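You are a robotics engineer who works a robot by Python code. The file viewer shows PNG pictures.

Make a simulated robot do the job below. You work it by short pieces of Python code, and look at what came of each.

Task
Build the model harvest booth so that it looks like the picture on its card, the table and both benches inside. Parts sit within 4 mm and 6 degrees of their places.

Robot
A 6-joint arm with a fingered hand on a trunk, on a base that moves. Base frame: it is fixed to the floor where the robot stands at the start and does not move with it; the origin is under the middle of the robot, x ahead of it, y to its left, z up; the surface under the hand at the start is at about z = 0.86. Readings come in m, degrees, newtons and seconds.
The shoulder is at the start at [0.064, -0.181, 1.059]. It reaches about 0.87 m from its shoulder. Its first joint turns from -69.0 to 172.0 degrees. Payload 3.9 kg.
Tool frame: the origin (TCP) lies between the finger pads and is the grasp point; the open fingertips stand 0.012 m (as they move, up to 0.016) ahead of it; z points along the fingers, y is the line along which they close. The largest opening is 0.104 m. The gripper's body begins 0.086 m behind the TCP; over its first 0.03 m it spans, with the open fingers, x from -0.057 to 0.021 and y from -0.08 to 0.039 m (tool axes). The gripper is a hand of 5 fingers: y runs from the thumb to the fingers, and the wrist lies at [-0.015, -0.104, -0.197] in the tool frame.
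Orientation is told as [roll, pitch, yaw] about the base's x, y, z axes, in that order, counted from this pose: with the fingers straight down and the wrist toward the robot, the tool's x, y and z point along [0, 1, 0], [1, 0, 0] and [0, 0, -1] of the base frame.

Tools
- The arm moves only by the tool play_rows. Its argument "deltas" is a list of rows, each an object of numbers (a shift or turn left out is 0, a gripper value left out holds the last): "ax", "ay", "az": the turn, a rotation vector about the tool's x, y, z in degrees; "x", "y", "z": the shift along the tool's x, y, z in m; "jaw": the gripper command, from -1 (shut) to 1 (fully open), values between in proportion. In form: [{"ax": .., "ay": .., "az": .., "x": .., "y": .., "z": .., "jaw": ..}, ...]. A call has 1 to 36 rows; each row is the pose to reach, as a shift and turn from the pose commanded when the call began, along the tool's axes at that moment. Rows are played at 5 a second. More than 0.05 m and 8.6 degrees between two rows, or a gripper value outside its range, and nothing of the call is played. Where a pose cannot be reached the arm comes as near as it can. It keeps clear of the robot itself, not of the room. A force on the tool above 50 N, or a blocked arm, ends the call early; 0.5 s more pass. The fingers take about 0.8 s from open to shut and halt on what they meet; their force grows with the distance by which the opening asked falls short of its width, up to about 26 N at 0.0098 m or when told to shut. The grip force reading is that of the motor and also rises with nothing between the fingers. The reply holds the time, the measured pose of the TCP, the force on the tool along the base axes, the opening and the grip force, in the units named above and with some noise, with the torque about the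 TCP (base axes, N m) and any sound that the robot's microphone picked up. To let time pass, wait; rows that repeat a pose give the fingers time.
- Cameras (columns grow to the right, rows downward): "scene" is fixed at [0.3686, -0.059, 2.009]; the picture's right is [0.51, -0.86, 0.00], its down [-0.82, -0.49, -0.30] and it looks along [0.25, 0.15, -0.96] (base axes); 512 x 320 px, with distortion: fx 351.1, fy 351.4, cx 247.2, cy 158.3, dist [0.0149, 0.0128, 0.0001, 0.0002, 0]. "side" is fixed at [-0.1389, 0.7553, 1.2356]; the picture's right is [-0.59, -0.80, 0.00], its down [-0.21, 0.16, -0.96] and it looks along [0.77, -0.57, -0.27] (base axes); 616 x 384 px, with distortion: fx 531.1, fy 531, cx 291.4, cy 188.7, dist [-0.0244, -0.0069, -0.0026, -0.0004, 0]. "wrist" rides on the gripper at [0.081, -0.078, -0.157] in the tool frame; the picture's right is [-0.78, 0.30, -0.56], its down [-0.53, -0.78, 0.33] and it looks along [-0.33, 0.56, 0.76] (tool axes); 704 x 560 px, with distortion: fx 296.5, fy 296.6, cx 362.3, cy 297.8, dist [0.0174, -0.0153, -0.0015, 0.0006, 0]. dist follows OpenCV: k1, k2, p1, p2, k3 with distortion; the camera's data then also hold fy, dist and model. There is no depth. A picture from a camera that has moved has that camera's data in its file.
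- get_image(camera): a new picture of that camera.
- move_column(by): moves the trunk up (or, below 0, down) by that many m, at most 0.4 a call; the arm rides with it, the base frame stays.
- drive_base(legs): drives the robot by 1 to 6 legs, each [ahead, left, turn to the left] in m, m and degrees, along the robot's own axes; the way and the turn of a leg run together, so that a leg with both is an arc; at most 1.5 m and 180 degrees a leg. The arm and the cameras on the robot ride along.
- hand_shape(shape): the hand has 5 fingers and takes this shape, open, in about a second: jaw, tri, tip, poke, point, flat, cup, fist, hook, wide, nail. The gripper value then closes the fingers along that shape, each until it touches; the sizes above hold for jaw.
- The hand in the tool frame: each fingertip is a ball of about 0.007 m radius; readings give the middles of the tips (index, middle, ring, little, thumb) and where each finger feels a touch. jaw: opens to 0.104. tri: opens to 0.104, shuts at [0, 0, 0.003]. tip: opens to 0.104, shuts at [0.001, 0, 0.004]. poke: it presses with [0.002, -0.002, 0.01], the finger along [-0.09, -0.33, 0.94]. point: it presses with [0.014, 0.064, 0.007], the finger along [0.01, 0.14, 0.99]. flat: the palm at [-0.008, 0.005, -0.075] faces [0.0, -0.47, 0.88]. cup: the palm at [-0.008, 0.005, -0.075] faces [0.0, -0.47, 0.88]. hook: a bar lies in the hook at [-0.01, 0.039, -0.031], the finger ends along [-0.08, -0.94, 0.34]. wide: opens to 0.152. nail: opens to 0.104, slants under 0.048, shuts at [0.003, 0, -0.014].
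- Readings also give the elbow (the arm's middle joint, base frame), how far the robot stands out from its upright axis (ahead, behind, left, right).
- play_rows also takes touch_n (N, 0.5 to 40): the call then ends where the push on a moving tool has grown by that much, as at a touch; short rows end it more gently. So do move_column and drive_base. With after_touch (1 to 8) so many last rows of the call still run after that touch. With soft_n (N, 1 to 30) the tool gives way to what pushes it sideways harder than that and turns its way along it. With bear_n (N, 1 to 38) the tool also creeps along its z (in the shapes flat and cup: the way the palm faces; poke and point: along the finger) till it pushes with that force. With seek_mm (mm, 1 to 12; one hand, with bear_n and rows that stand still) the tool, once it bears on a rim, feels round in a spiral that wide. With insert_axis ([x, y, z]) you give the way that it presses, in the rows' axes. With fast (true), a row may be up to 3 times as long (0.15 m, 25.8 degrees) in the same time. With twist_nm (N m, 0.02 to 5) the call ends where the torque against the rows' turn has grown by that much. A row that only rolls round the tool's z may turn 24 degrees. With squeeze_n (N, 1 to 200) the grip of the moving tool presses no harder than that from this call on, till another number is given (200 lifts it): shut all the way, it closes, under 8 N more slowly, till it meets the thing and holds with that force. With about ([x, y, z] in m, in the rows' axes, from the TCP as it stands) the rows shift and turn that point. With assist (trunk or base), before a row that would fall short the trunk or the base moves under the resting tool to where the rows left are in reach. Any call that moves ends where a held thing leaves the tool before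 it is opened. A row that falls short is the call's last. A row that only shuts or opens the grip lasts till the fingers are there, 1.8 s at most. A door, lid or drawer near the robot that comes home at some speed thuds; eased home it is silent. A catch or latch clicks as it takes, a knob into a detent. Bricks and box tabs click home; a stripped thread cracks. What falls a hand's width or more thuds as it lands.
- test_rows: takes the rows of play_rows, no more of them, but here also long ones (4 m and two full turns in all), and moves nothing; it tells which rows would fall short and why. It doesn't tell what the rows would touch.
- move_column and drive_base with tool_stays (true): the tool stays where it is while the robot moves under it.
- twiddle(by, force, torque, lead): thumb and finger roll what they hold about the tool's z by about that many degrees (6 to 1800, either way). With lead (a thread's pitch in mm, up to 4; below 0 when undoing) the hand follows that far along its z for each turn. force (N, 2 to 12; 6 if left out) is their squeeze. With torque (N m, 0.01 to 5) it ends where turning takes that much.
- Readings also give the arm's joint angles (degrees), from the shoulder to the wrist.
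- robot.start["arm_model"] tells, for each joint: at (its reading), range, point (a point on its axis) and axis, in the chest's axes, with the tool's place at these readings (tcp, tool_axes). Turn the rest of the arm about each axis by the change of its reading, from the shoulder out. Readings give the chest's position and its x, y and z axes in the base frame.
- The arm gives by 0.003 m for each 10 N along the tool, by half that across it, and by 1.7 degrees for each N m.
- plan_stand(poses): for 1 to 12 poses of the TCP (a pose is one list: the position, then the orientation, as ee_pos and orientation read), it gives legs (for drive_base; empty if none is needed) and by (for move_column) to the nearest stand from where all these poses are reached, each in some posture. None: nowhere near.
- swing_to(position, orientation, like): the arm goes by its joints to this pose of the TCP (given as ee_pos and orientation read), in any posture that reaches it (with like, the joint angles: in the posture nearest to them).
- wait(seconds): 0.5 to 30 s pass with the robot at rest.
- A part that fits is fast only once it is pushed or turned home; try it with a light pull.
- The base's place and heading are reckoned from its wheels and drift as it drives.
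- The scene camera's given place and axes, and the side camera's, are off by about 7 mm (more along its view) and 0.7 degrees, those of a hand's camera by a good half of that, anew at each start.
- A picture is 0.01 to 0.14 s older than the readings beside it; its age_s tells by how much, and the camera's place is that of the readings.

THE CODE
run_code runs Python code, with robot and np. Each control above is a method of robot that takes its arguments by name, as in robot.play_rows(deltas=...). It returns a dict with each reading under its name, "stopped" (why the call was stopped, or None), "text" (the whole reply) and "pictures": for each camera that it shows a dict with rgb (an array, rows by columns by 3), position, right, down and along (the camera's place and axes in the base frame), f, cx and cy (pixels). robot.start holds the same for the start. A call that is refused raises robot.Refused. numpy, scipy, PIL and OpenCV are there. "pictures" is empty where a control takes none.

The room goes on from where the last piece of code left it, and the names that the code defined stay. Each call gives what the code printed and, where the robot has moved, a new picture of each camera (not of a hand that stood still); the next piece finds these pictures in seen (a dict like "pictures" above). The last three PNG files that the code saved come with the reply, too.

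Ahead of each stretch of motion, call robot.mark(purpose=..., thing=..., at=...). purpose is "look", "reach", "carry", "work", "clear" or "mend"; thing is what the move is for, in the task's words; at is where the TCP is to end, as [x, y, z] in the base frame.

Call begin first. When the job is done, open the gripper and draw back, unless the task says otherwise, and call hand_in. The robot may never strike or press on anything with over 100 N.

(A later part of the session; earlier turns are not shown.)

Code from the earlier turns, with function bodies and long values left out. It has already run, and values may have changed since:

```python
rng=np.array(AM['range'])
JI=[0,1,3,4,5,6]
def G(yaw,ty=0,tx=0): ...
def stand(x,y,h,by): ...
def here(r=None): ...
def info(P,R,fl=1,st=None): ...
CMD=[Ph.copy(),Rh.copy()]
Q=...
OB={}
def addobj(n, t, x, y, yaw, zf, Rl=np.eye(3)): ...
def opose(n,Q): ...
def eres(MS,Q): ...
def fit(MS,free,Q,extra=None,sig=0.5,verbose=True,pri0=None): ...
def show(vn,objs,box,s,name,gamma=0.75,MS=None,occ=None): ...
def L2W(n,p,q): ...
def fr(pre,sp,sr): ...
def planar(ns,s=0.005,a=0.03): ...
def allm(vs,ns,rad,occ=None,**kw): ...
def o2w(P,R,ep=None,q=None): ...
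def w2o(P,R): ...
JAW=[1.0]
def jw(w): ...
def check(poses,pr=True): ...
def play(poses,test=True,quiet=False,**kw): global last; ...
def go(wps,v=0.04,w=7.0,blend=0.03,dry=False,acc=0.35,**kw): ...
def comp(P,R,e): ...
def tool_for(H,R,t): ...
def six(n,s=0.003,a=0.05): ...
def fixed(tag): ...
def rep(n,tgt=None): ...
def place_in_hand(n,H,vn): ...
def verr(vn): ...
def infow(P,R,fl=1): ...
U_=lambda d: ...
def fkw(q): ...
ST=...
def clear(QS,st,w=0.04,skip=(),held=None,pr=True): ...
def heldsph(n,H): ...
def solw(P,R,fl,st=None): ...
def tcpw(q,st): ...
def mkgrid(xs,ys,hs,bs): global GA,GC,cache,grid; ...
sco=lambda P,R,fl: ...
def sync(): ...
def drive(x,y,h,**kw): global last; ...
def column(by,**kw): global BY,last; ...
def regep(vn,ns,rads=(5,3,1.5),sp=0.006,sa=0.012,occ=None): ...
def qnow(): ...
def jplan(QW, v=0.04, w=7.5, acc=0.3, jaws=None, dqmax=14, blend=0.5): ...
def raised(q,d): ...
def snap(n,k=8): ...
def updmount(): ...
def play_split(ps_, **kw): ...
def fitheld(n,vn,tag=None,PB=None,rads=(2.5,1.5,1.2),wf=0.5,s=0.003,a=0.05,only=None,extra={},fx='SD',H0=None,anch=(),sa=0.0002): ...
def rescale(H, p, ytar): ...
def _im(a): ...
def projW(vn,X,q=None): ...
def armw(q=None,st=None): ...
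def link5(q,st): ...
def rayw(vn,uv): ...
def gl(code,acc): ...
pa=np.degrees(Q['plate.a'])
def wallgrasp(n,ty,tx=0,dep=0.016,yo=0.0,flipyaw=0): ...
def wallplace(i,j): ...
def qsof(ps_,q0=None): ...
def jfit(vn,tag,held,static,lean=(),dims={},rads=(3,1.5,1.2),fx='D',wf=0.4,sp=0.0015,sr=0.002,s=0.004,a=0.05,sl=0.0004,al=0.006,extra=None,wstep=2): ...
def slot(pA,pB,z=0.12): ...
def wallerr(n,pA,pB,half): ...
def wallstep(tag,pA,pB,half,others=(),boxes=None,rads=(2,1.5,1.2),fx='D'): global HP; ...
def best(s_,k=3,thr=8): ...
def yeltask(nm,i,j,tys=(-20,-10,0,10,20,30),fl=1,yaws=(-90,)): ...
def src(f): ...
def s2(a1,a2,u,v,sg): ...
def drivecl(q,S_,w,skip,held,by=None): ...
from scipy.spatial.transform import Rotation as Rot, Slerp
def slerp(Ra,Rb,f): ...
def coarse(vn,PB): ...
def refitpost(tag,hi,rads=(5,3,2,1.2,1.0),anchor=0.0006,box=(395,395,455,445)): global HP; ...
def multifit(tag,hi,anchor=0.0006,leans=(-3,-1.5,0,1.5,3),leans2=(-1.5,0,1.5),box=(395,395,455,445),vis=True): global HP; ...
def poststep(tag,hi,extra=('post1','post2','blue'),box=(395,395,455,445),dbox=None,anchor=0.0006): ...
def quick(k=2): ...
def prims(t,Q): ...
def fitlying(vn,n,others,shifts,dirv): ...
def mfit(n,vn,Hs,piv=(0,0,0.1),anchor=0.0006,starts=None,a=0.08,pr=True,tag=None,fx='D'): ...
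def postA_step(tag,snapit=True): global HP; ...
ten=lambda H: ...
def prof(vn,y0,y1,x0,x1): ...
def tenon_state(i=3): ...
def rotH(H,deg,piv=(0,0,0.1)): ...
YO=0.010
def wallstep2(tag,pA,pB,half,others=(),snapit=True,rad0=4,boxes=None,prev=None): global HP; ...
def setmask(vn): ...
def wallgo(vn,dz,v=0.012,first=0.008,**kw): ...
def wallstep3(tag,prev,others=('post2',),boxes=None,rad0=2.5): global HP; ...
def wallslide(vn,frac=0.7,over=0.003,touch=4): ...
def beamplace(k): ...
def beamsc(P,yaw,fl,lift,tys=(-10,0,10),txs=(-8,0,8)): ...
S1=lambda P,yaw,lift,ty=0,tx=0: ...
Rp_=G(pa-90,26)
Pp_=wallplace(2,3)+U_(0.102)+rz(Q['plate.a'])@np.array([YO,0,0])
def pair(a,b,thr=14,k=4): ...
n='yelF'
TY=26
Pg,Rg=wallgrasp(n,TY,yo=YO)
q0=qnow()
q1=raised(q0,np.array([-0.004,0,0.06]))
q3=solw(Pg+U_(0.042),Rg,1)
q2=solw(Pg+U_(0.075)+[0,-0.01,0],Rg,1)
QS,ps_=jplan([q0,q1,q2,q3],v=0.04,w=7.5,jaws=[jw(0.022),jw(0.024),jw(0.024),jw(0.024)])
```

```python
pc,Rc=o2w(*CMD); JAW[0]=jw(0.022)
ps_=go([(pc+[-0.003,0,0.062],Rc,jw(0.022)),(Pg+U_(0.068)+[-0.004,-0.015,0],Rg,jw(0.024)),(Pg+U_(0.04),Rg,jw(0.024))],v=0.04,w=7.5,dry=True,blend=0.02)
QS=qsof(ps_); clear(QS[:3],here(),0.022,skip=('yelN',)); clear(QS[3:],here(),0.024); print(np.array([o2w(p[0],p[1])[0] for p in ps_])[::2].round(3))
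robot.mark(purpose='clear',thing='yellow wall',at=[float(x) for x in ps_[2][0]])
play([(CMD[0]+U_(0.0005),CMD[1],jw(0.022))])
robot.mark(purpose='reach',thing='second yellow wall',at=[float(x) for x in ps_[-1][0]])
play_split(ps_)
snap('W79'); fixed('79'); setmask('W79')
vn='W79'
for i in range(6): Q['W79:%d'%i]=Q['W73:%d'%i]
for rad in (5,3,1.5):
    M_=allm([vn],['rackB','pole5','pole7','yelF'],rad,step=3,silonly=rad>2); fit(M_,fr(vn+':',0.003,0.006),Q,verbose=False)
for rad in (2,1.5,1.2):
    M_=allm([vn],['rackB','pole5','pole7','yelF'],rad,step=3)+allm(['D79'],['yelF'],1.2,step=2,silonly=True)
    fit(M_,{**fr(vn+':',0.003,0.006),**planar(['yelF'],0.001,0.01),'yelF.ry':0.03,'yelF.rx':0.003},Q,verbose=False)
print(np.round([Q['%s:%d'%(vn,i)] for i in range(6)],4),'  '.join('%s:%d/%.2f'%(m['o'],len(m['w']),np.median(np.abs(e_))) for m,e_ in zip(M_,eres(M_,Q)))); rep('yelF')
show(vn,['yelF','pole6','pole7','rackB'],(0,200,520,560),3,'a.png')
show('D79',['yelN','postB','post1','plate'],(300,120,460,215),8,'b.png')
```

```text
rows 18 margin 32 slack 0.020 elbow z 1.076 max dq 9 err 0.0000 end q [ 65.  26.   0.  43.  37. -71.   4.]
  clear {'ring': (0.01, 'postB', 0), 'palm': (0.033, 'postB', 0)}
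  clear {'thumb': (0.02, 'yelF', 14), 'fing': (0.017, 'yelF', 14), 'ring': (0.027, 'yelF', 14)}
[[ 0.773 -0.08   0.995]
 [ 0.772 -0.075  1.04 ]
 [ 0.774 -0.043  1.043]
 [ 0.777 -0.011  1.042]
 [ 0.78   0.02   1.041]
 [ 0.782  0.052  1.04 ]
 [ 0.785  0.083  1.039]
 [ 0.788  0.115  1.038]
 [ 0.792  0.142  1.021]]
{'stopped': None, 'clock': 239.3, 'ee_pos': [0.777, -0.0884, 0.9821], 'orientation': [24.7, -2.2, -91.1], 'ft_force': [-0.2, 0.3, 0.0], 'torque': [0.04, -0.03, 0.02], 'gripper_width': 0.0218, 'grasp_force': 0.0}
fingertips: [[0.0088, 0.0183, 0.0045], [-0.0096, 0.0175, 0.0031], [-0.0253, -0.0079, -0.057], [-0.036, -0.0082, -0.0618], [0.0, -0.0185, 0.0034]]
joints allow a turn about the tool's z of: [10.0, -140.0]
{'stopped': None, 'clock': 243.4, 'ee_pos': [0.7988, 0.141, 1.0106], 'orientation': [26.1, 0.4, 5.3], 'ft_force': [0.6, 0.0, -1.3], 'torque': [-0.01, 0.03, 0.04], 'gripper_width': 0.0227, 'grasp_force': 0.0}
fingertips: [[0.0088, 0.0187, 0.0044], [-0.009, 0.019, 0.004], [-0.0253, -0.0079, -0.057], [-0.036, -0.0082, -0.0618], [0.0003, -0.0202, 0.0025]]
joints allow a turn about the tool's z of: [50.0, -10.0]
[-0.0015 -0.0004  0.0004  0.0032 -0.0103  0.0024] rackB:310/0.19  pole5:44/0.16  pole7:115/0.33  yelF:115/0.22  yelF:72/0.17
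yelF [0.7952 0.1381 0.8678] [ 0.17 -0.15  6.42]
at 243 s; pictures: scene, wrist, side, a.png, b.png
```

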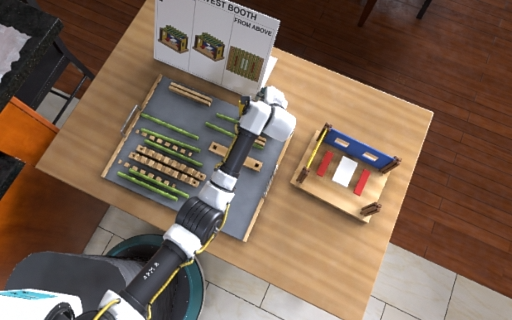

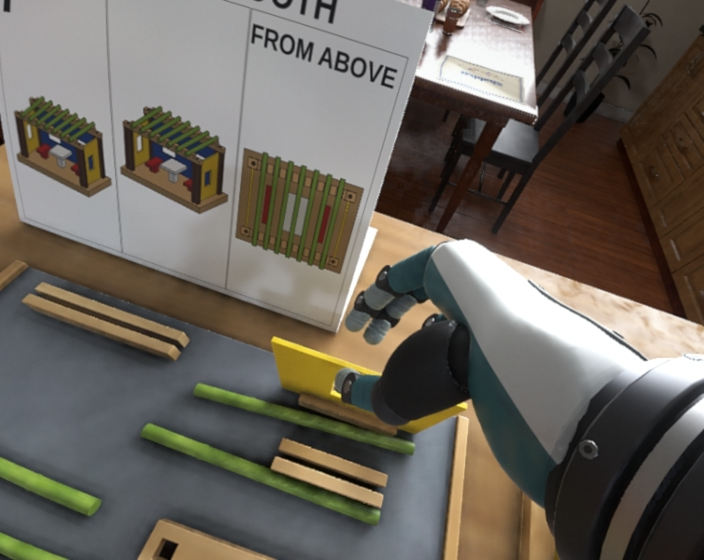

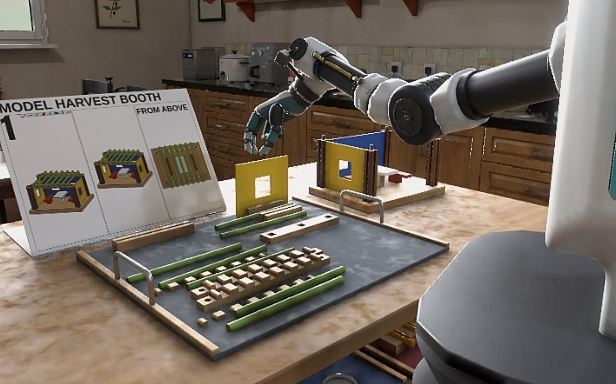

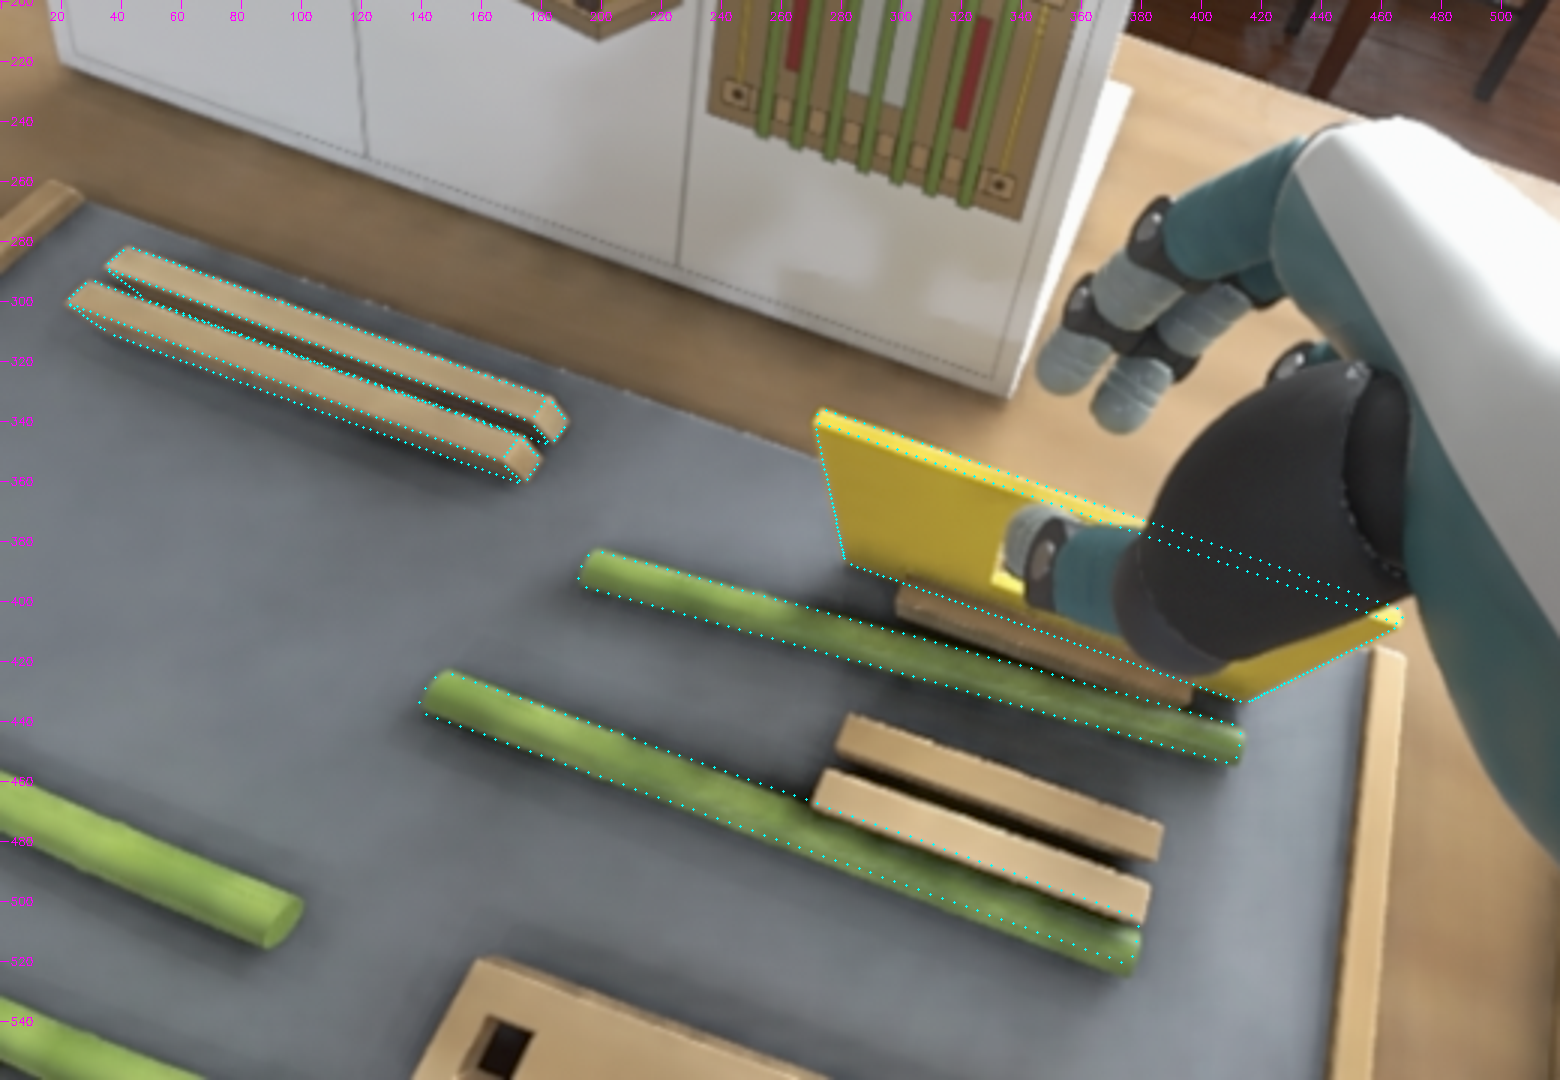

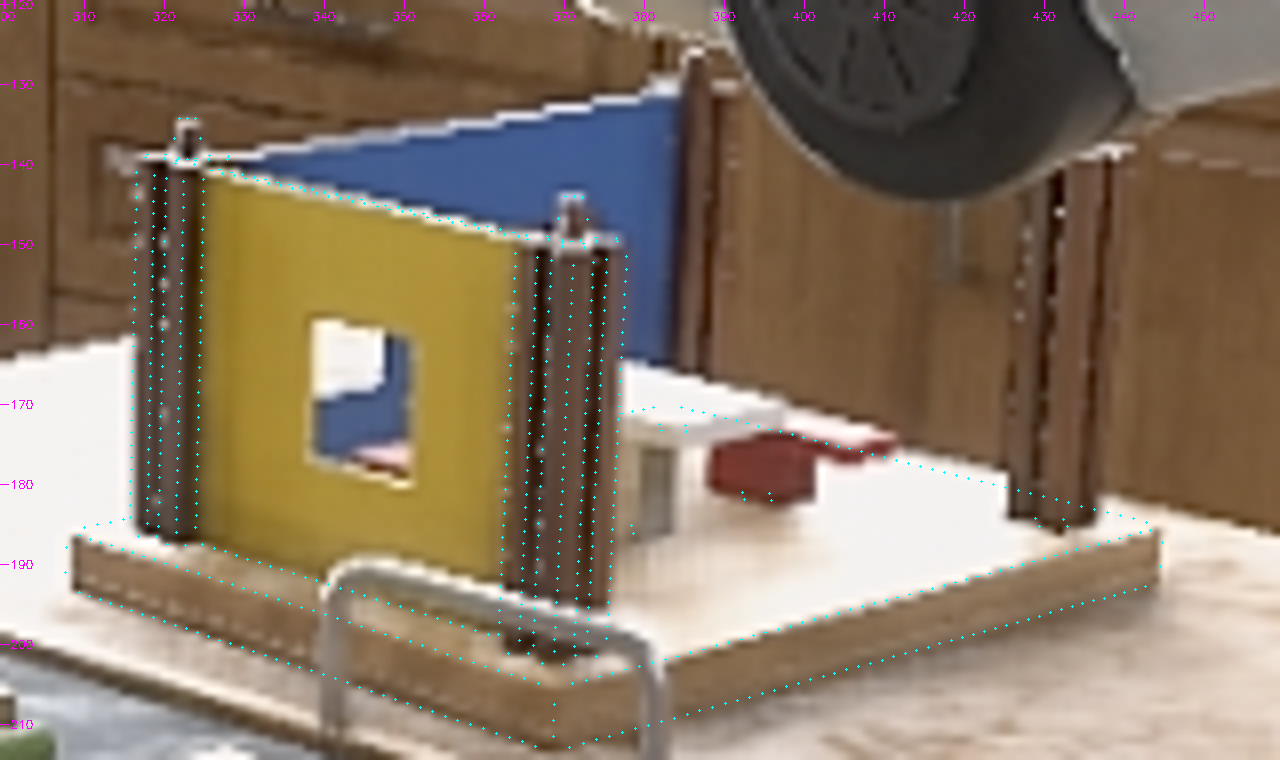

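```python
Pg,Rg=wallgrasp(n,TY,yo=YO); e79=verr('W79'); print(e79[0]*1000,np.degrees(Rot.from_matrix(e79[1]).as_rotvec()))
Pc,Rc=comp(Pg,Rg,e79); print(Pc-o2w(*CMD)[0])
robot.mark(purpose='reach',thing='second yellow wall',at=[float(x) for x in w2o(Pc,Rc)[0]])
ps_=go([(Pc+U_(0.025),Rc,jw(0.022)),(Pc,Rc,jw(0.018))],v=0.015,dry=True,blend=0.01)
r=play(ps_)
r=play([(CMD[0],CMD[1],jw(0.008)),(CMD[0],CMD[1],-1)],squeeze_n=10)
snap('W80'); fixed('80'); setmask('W80')
for i in range(6): Q['W80:%d'%i]=Q['W79:%d'%i]
for rad in (3,1.5):
    M_=allm(['W80'],['rackB','pole5','pole7'],rad,step=3,silonly=rad>2); fit(M_,fr('W80:',0.003,0.006),Q,verbose=False)
HP=fitheld(n,'W80','80',fx='D',s=0.001,a=0.02); print(HP)
show('W80',['yelF'],(150,200,560,560),3,'a.png')
```

```text
[1.5263 1.0647 0.2257] [ 0.1382 -0.2094  0.108 ]
[-0.0011 -0.0017 -0.0402]
rows 5 margin 37 slack 0.019 elbow z 1.132 max dq 2 err 0.0000 end q [ 63.  26.   0.  39.  38. -67.   1.]
{'stopped': None, 'clock': 245.2, 'ee_pos': [0.7992, 0.1388, 0.9712], 'orientation': [25.9, 0.3, 5.7], 'ft_force': [-0.1, 0.8, 2.0], 'torque': [-0.16, -0.04, 0.05], 'gripper_width': 0.0181, 'grasp_force': 0.0}
fingertips: [[0.0093, 0.0165, 0.0038], [-0.0087, 0.0163, 0.0046], [-0.0242, -0.0071, -0.0542], [-0.0359, -0.0079, -0.0616], [-0.0001, -0.0169, 0.0039]]
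touch: [-, -, [-0.0294, -0.0007, -0.0318], -, -]
joints allow a turn about the tool's z of: [50.0, -10.0]
{'stopped': None, 'clock': 246.8, 'ee_pos': [0.7969, 0.1383, 0.969], 'orientation': [26.0, 0.4, 5.7], 'ft_force': [-0.4, -0.2, 1.3], 'torque': [-0.01, 0.01, -0.01], 'gripper_width': 0.009, 'grasp_force': 6.9}
mean force: [-0.26, 0.25, 2.02]
fingertips: [[0.0078, 0.0079, 0.0024], [-0.0093, 0.0078, 0.0023], [-0.0248, -0.006, -0.0635], [-0.0362, -0.007, -0.0696], [0.0005, -0.0083, 0.002]]
touch: [[0.0092, 0.0018, 0.003], [-0.009, 0.0026, 0.0031], -, -, [-0.0002, -0.0019, 0.0014]]
joints allow a turn about the tool's z of: [50.0, -10.0]
W80:133/0.21 D80:65/0.51 sd [0.0001 0.0002 0.0003 0.0022 0.0027 0.0013]
yelF [0.7955 0.1388 0.868 ] [0.19 0.38 6.32]
(array([[ 0.0001,  0.8988,  0.4383],
       [ 1.    ,  0.0016, -0.0036],
       [-0.004 ,  0.4383, -0.8988]]), array([-0.053 ,  0.0002,  0.0854]))
at 247 s; pictures: scene, wrist, side, a.png
```

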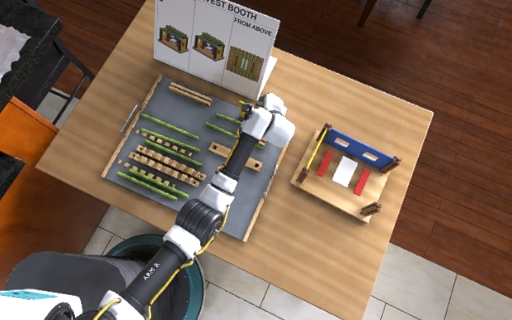

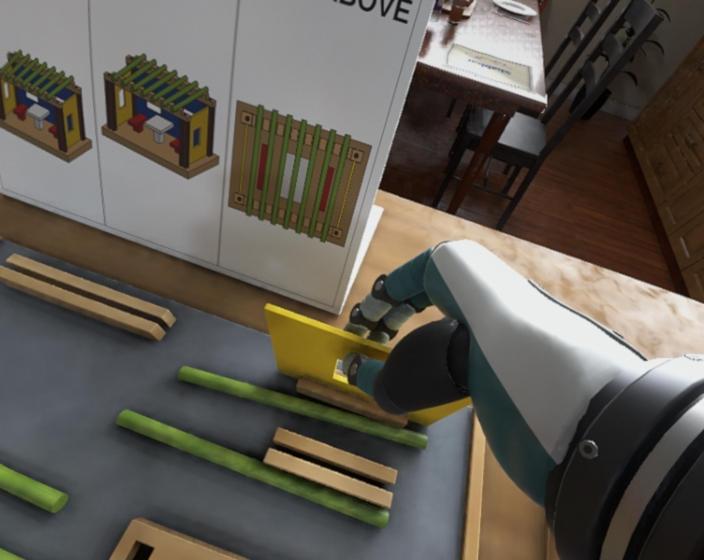

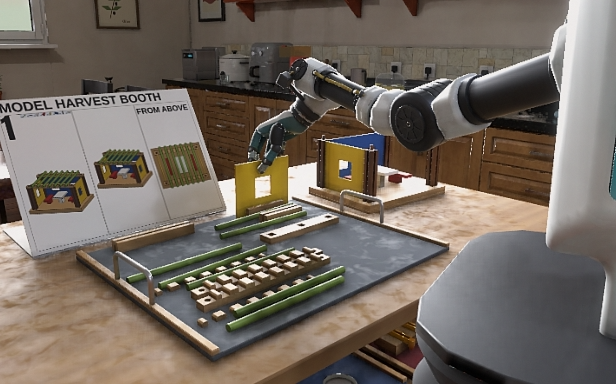

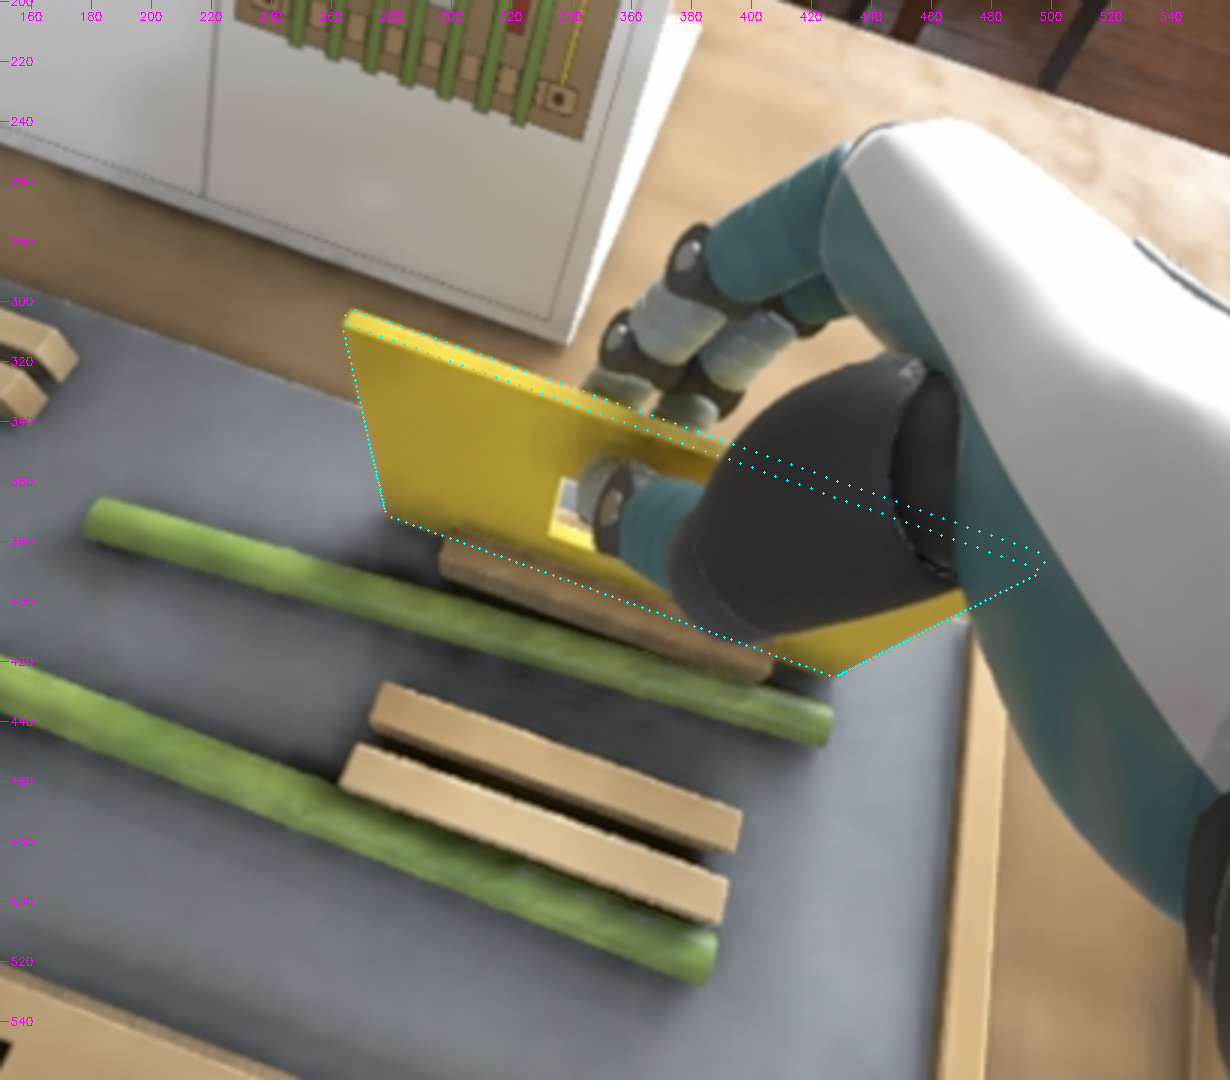

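```python
HS=heldsph(n,HP); S_=(0.029,0.10,35.0)
q1=raised(qnow(),np.array([-0.004,0,0.05]))
cl=drivecl(q1,S_,0.004,(n,),HS,by=0.25)
st_=stand(*S_,0.25); print(tcpw(q1,st_)[0])
pA,pB='post2','postA'; Rw,m=slot(pA,pB)
Ph,Rh=tool_for(HP,Rw,m+U_(0.024))
for d_ in (0.03,0,-0.07,-0.144): print(info(*w2o(Ph+U_(d_),Rh),1,st_))
clear([solw(Ph-U_(0.144),Rh,1,st_)],st_,0.02,skip=(n,))
```

```text
  drive {}
[0.8214 0.1466 1.1214]
q [ 33.  59.   0.  67.   9. -93. 103.] m 22 slack 0.075 elbow [ 0.4  -0.22  1.2 ]
q [ 29.  59.   0.  67.  10. -90. 106.] m 25 slack 0.075 elbow [ 0.39 -0.22  1.19]
q [ 23.  55.   0.  64.   9. -82. 111.] m 32 slack 0.066 elbow [ 0.38 -0.22  1.17]
q [ 23.  50.   0.  54.   3. -73. 113.] m 42 slack 0.045 elbow [ 0.37 -0.19  1.14]
  clear {'ring': (0.013, 'postA', 0), 'palm': (0.019, 'postA', 0)}
at 247 s; pictures: none, as the robot has not moved
```

```python
robot.mark(purpose='carry',thing='second yellow wall',at=[float(x) for x in w2o(Ph-U_(0.144),Rh)[0]])
pc,Rc=o2w(*CMD)
r=go([(pc+U_(0.03),Rc),(pc+[-0.004,0,0.05],Rc)],v=0.01,blend=0.005)
r=column(0.075); sync()
r=drive(*S_); sync()
snap('W81'); fixed('81'); setmask('W81')
show('W81',['rackB','pole5','pole6','pole7','plate','post1','postB','yelN'],(0,0,704,560),2,'a.png')
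```

```text
rows 7 margin 37 slack 0.019 elbow z 1.133 max dq 2 err 0.0000 end q [ 64.  27.   0.  47.  37. -74.   5.]
{'stopped': None, 'clock': 249.3, 'ee_pos': [0.7945, 0.1406, 1.0203], 'orientation': [26.0, 0.4, 5.7], 'ft_force': [0.8, -0.1, -0.3], 'torque': [-0.01, -0.01, -0.05], 'gripper_width': 0.0072, 'grasp_force': 6.8}
fingertips: [[0.0078, 0.0079, 0.0024], [-0.0089, 0.0081, 0.0026], [-0.0247, -0.0051, -0.0654], [-0.0374, -0.0051, -0.0709], [0.0005, -0.0083, 0.002]]
touch: [[0.0079, 0.0017, 0.0034], [-0.0094, 0.002, 0.0034], -, -, [-0.0004, -0.0019, 0.0013]]
joints allow a turn about the tool's z of: [50.0, -20.0]
column None [0.7942, 0.1394, 1.0949] [26.0, 0.5, 5.8] [-0.0182, 0.2775, 1.3222] [-0.426, 0.031] chest axes: [[0.9357, 0.3528, -0.0052], [-0.3528, 0.9357, 0.0035], [0.0061, -0.0014, 1.0]]
drive None [0.0276, 0.1002, 34.7] [0.8325, 0.1443, 1.0949] [26.1, 0.4, 19.9]
at 253 s; pictures: scene, wrist, side, a.png
```

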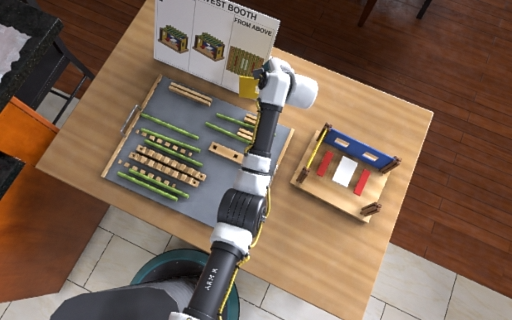

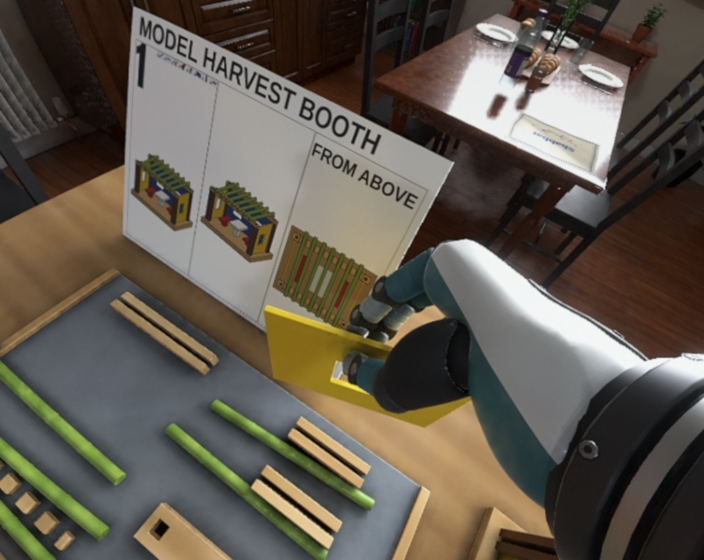

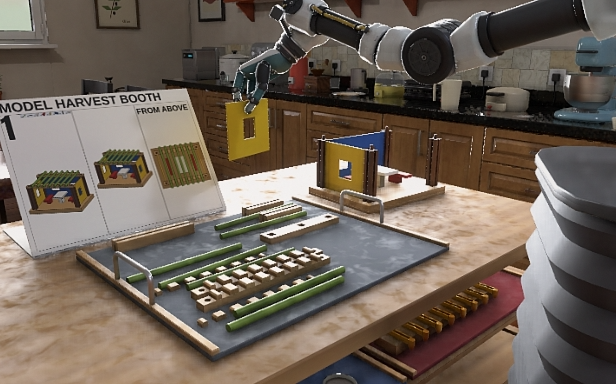

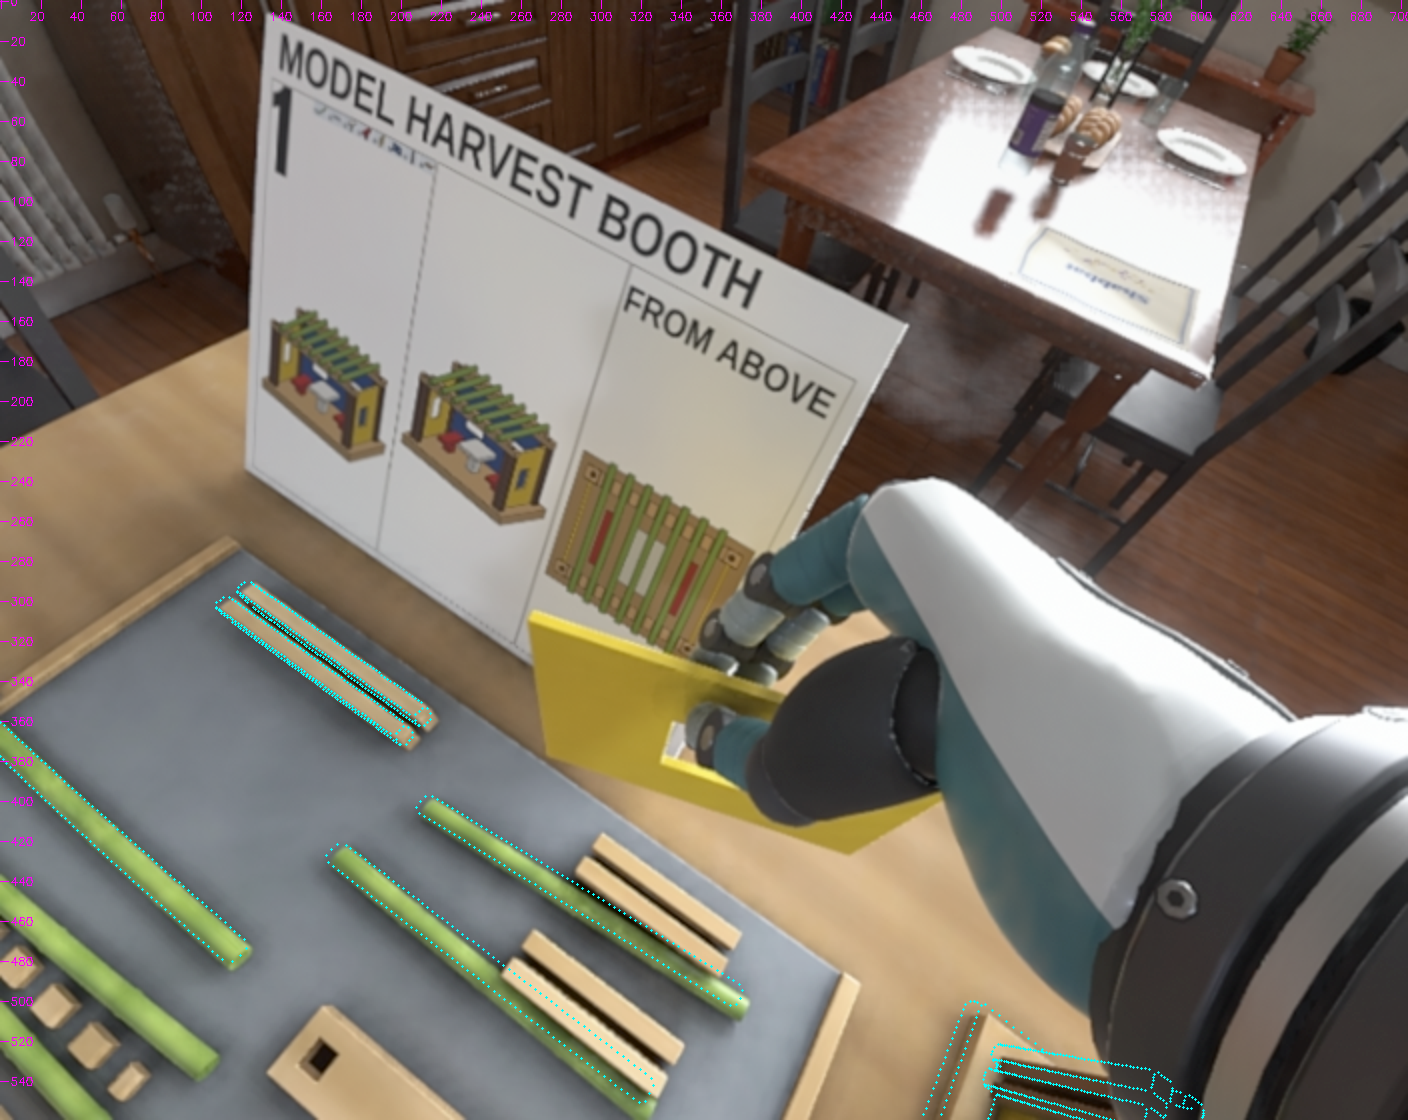

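```python
vn='W81'; place_in_hand(n,HP,vn)
endp=lambda nm,s_:(lambda q:L2W(nm,(0,s_*q['oL'],0),q))
PB=[('pl',lambda q:L2W('plate',(q['pW'],q['pL'],0),q),(494,506)),('p7',endp('pole7',-1),(370,504)),('p7b',endp('pole7',1),(215,404)),('p5',endp('pole5',-1),(119,478)),('p6',endp('pole6',1),(170.5,428.5))]
coarse(vn,PB)
M_=regep(vn,['rackB','pole5','pole4','pole7','plate','post1'],rads=(3,2,1.5))
Ry_,ty_=opose('rackB',Q); print(Q['rLB'],Q['rLY'])
addobj('rackYN','rackY',0.7346,0.1325,6.3,OB['rackB']['zf']); addobj('rackYF','rackY',0.7953,0.1384,6.3,OB['rackB']['zf'])
for rad in (4,2.5,1.5):
    M_=allm(['W81'],['rackYN','rackYF'],rad,step=2,silonly=rad>2)+allm(['W79','W80'],['rackYN'],rad,step=2,silonly=rad>2)
    fit(M_,{**planar(['rackYN','rackYF'],0.003,0.02),'rLY':0.005},Q,verbose=False)
rep('rackYN'); rep('rackYF'); print(Q['rLY'])
for rad in (4,2.5,1.5):
    M_=allm(['W81','W79','W80'],['pole6'],rad,step=2)
    fit(M_,planar(['pole6'],0.003,0.02),Q,verbose=False)
rep('pole6')
show(vn,['rackB','pole5','pole4','pole6','pole7','plate','post1','rackYN','rackYF'],(0,270,600,560),3,'a.png')
```

```text
[-0.0042  0.0065  0.0089] [-0.0017  0.0109  0.0176] [-0.1  0.9  1.3 -0.8 -1.4 -0.4  1.2  0.5 -1.2 -0.5  0.3  0.4  0.3]
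W81 epoch 6 [-0.0025  0.0124  0.0164] reg [ 0.     -0.     -0.0015 -0.0021 -0.0013 -0.    ] 457 0.24
0.07914802611251222 0.05
rackYN [0.7358 0.1325 0.8678] [0.   0.   6.33]
rackYF [0.7951 0.139  0.8678] [0.  0.  6.1]
0.049589074999285936
pole6 [0.7111 0.1878 0.8736] [0.   0.   5.53]
at 253 s; pictures: a.png
```

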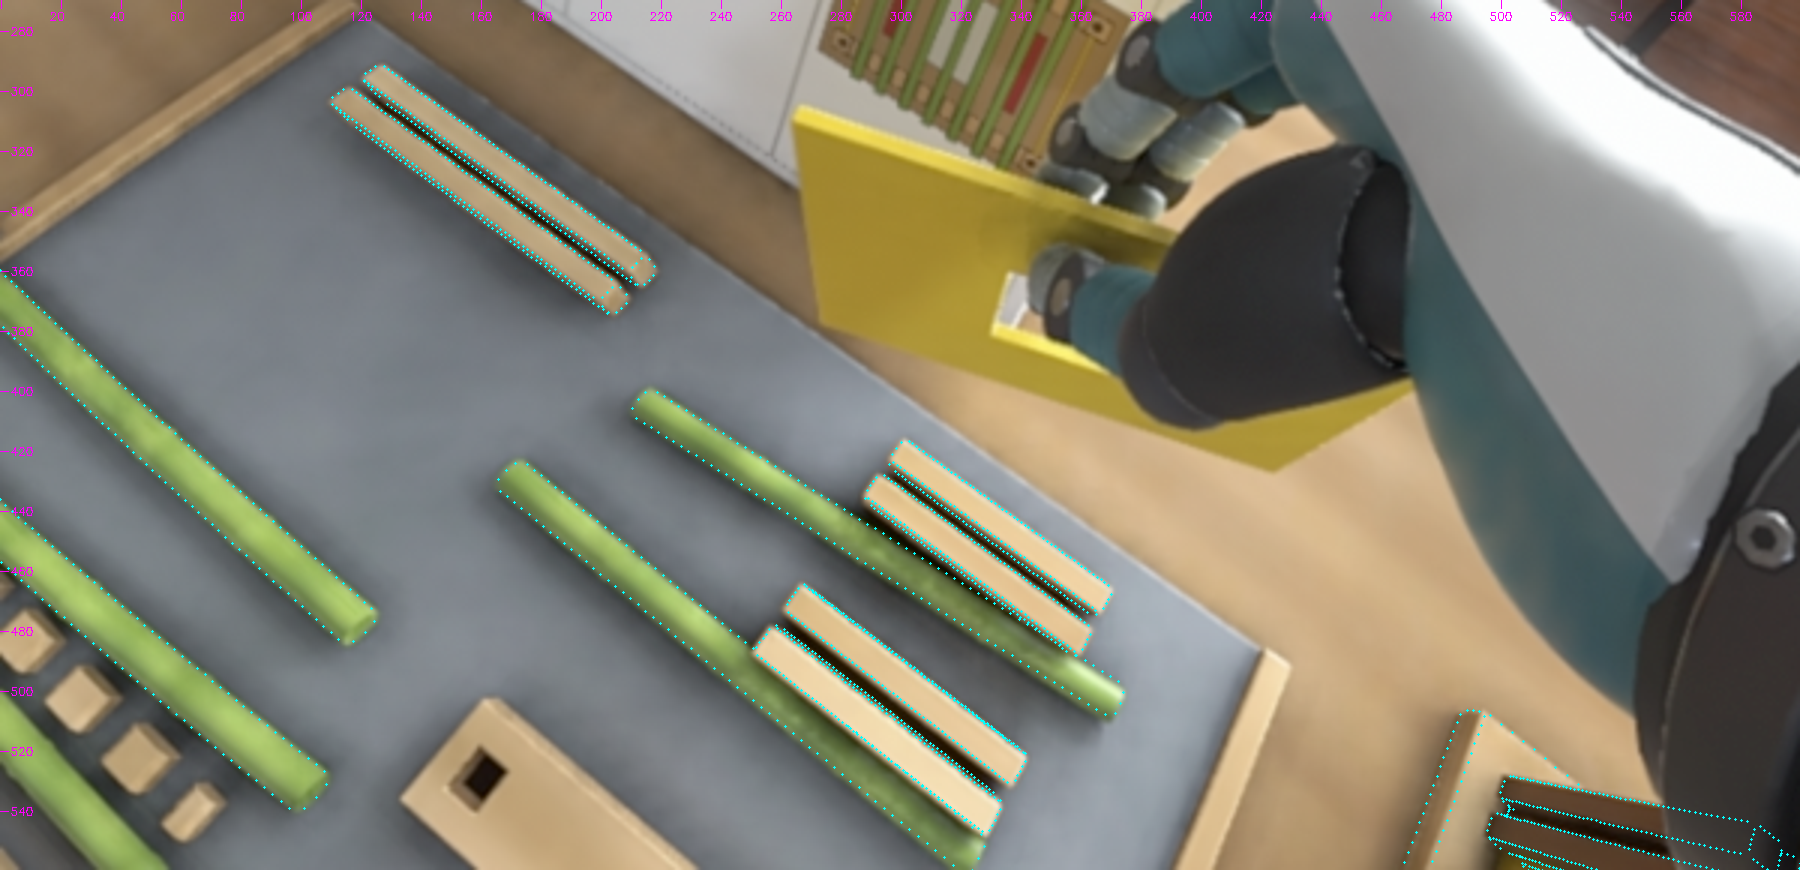

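```python
place_in_hand(n,HP,'W81')
for rad in (4,2.5):
    M_=allm(['W81'],[n],rad,step=2,silonly=True); fit(M_,six(n,0.002,0.03),Q,verbose=False)
HP=fitheld(n,'W81','81',fx='D',s=0.001,a=0.02,wf=0.15); print(np.round(HP[0],4).tolist(),HP[1]); HS=heldsph(n,HP)
Rw,m=slot(pA,pB)
Ph,Rh=comp(*tool_for(HP,Rw,m+U_(0.024)),(np.array([0.001,0.0,0.0]),np.eye(3)))
pc,Rc=o2w(*CMD)
Rm1=slerp(Rc,Rh,0.25) if False else Rot.from_rotvec(Rot.from_matrix(Rh@Rc.T).as_rotvec()*0.22).as_matrix()@Rc
ps_=go([(np.array([0.81,0.05,1.15]),Rm1),(Ph+U_(0.026),Rh),(Ph,Rh)],v=0.036,w=6,dry=True,blend=0.02)
QS=qsof(ps_); clear(QS[:-2],here(),0.004,skip=(n,),held=HS); print(np.array(QS)[::3].round(0)); print(np.array([o2w(p[0],p[1])[0] for p in ps_])[::3].round(3))
```

```text
W81:144/0.09 D81:76/0.27 sd [0.0001 0.0001 0.0003 0.0016 0.0023 0.001 ]
yelF [0.8261 0.1507 0.9918] [ 1.13  3.09 22.54]
[[0.0085, 0.9071, 0.4208], [0.9985, -0.0308, 0.0462], [0.0549, 0.4198, -0.906]] [-0.0517 -0.0043  0.0878]
rows 22 margin 21 slack 0.031 elbow z 1.158 max dq 9 err 0.0000 end q [ 29.  59.   0.  67.   7. -92. 106.]
  clear {'held': (0.033, 'postA', 19)}
[[ 62.  27.   0.  47.  36. -73.   7.]
 [ 50.  35.   0.  70.  33. -80.  29.]
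 [ 41.  43.   0.  82.  29. -82.  49.]
 [ 33.  51.   0.  87.  25. -83.  67.]
 [ 27.  57.   0.  88.  22. -86.  83.]
 [ 24.  61.   0.  84.  18. -90.  96.]
 [ 28.  61.   0.  74.  11. -94. 102.]
 [ 29.  59.   0.  67.   7. -92. 106.]]
[[ 0.825  0.151  1.099]
 [ 0.815  0.081  1.134]
 [ 0.807  0.007  1.15 ]
 [ 0.802 -0.064  1.15 ]
 [ 0.797 -0.135  1.151]
 [ 0.791 -0.206  1.151]
 [ 0.786 -0.278  1.151]
 [ 0.784 -0.308  1.125]]
at 253 s; pictures: none, as the robot has not moved
```

```python
play_split(ps_)
snap('W82'); fixed('82'); setmask('W82'); place_in_hand(n,HP,'W82')
show('W82',[n,'plate','post1','postB','post2','postA','blue','yelN'],(150,200,600,560),3,'a.png')
```

```text
{'stopped': None, 'clock': 258.4, 'ee_pos': [0.7798, -0.3233, 1.1259], 'orientation': [24.9, -2.3, -90.6], 'ft_force': [-0.7, 0.4, 0.2], 'torque': [0.0, 0.02, 0.03], 'gripper_width': 0.0061, 'grasp_force': 7.1}
fingertips: [[0.008, 0.0069, 0.0034], [-0.0068, 0.0074, 0.0017], [-0.0248, -0.0044, -0.0658], [-0.0374, -0.0051, -0.0709], [0.0005, -0.0083, 0.002]]
touch: [[0.007, 0.0024, 0.0032], [-0.0076, 0.0015, 0.0021], -, -, [-0.0002, -0.0023, 0.0024]]
joints allow a turn about the tool's z of: [40.0, -10.0]
at 258 s; pictures: scene, wrist, side, a.png
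```

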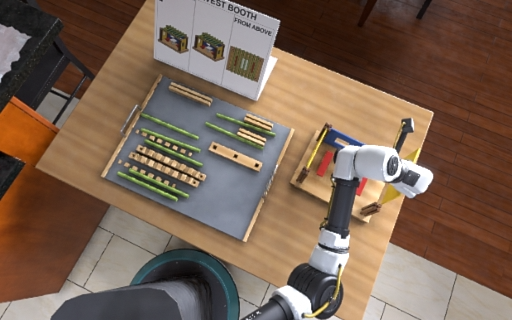

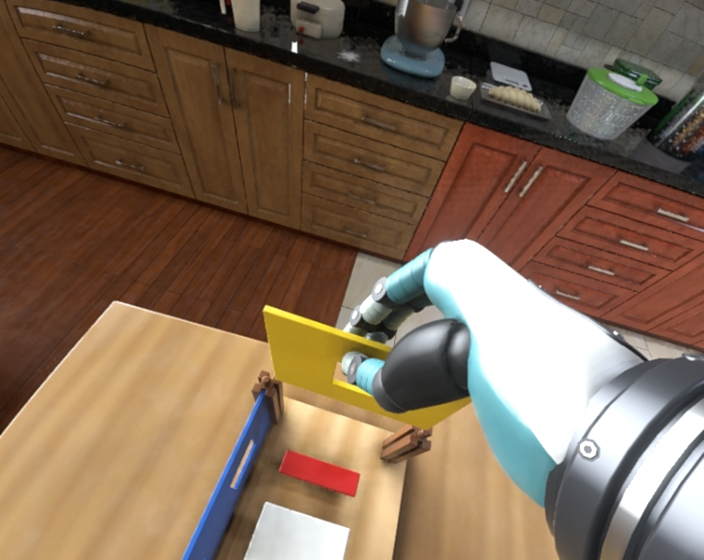

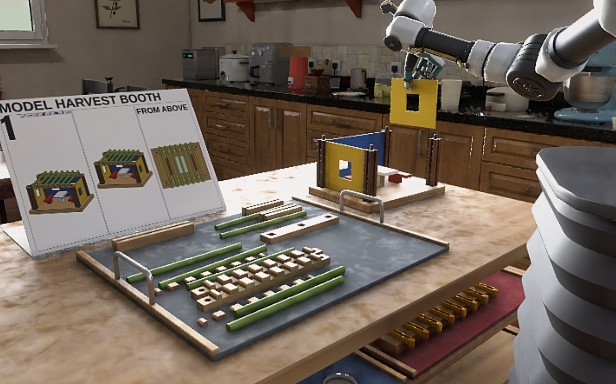

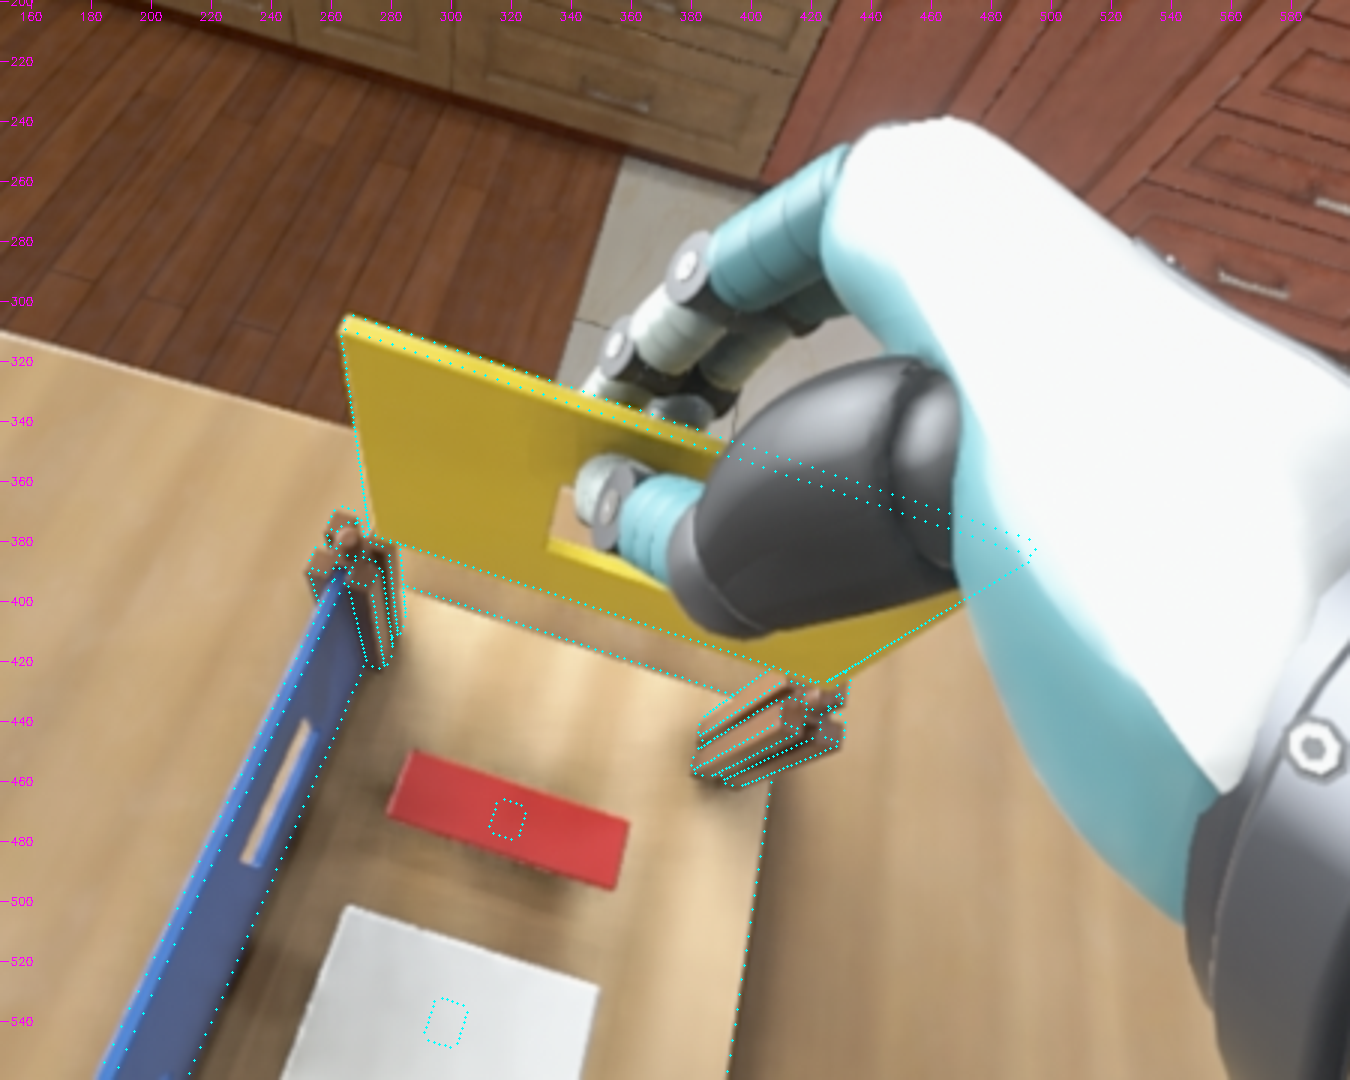

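```python
def wallstep3(tag,prev,others=('post2',),boxes=None,rad0=2.5,snapit=True,wf=0.15):
    global HP
    vn='W'+tag
    if snapit: snap(vn); fixed(tag); setmask(vn)
    if prev:
        for i in range(6): Q['%s:%d'%(vn,i)]=Q['%s:%d'%(prev,i)]
    place_in_hand(n,HP,vn)
    for rad in (3,1.5):
        M_=allm([vn],['plate',pA,pB]+list(others),rad,step=2,silonly=rad>2); fit(M_,fr(vn+':',0.003,0.004),Q,verbose=False)
    place_in_hand(n,HP,vn)
    M_=allm([vn],[n],rad0,step=2,silonly=True); fit(M_,six(n,0.001,0.02),Q,verbose=False)
    HP=jfit(vn,tag,n,['plate']+list(others),lean=[pA,pB],rads=(1.5,1.2),fx='D',sp=0.003,sr=0.004,wstep=1.5,wf=wf,sl=0.0002,al=0.004)
    print(np.round(HP[0],4).tolist(),HP[1]); wallerr(n,pA,pB,Q['wY'])
    if boxes:
        for b_,f_ in zip(boxes,'abc'): show(b_[0]+tag,[n,pA,pB,'blue'],b_[1],b_[2],f_+'.png')
wallstep3('82',None,others=('benchR','table','blue'),snapit=False,boxes=[('W',(240,355,310,425),14),('W',(375,400,445,470),14),('D',(375,70,450,150),12)])
```

```text
W82 reg [-0.0011 -0.0017  0.0013  0.0003 -0.0013  0.0006]
W82/yelF:170/0.17  W82/plate:68/0.21  W82/benchR:154/0.48  W82/table:167/0.19  W82/blue:103/0.20  W82/post2:141/0.11  W82/postA:189/0.17  D82/yelF:85/0.40
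sd [0.0002 0.0002 0.0003 0.0018 0.0019 0.0025]
yelF [ 0.7712 -0.3093  1.0244] [ -1.92   0.63 -89.04]
post2 [ 0.8551 -0.3058  0.8794] [ 0.17 -0.11  1.85]
postA [ 0.6947 -0.3111  0.8795] [ 0.15 -0.21  2.  ]
{}
[[-0.0118, 0.8924, 0.4512], [0.9985, -0.0136, 0.0529], [0.0534, 0.4511, -0.8909]] [-0.0541 -0.0051  0.0873]
  corner 1 [ 1.48 -3.42 22.5 ]  corner -1 [-0.75 -3.32 27.41]  top [ 1.72  0.56 24.88]
at 258 s; pictures: a.png, b.png, c.png
```

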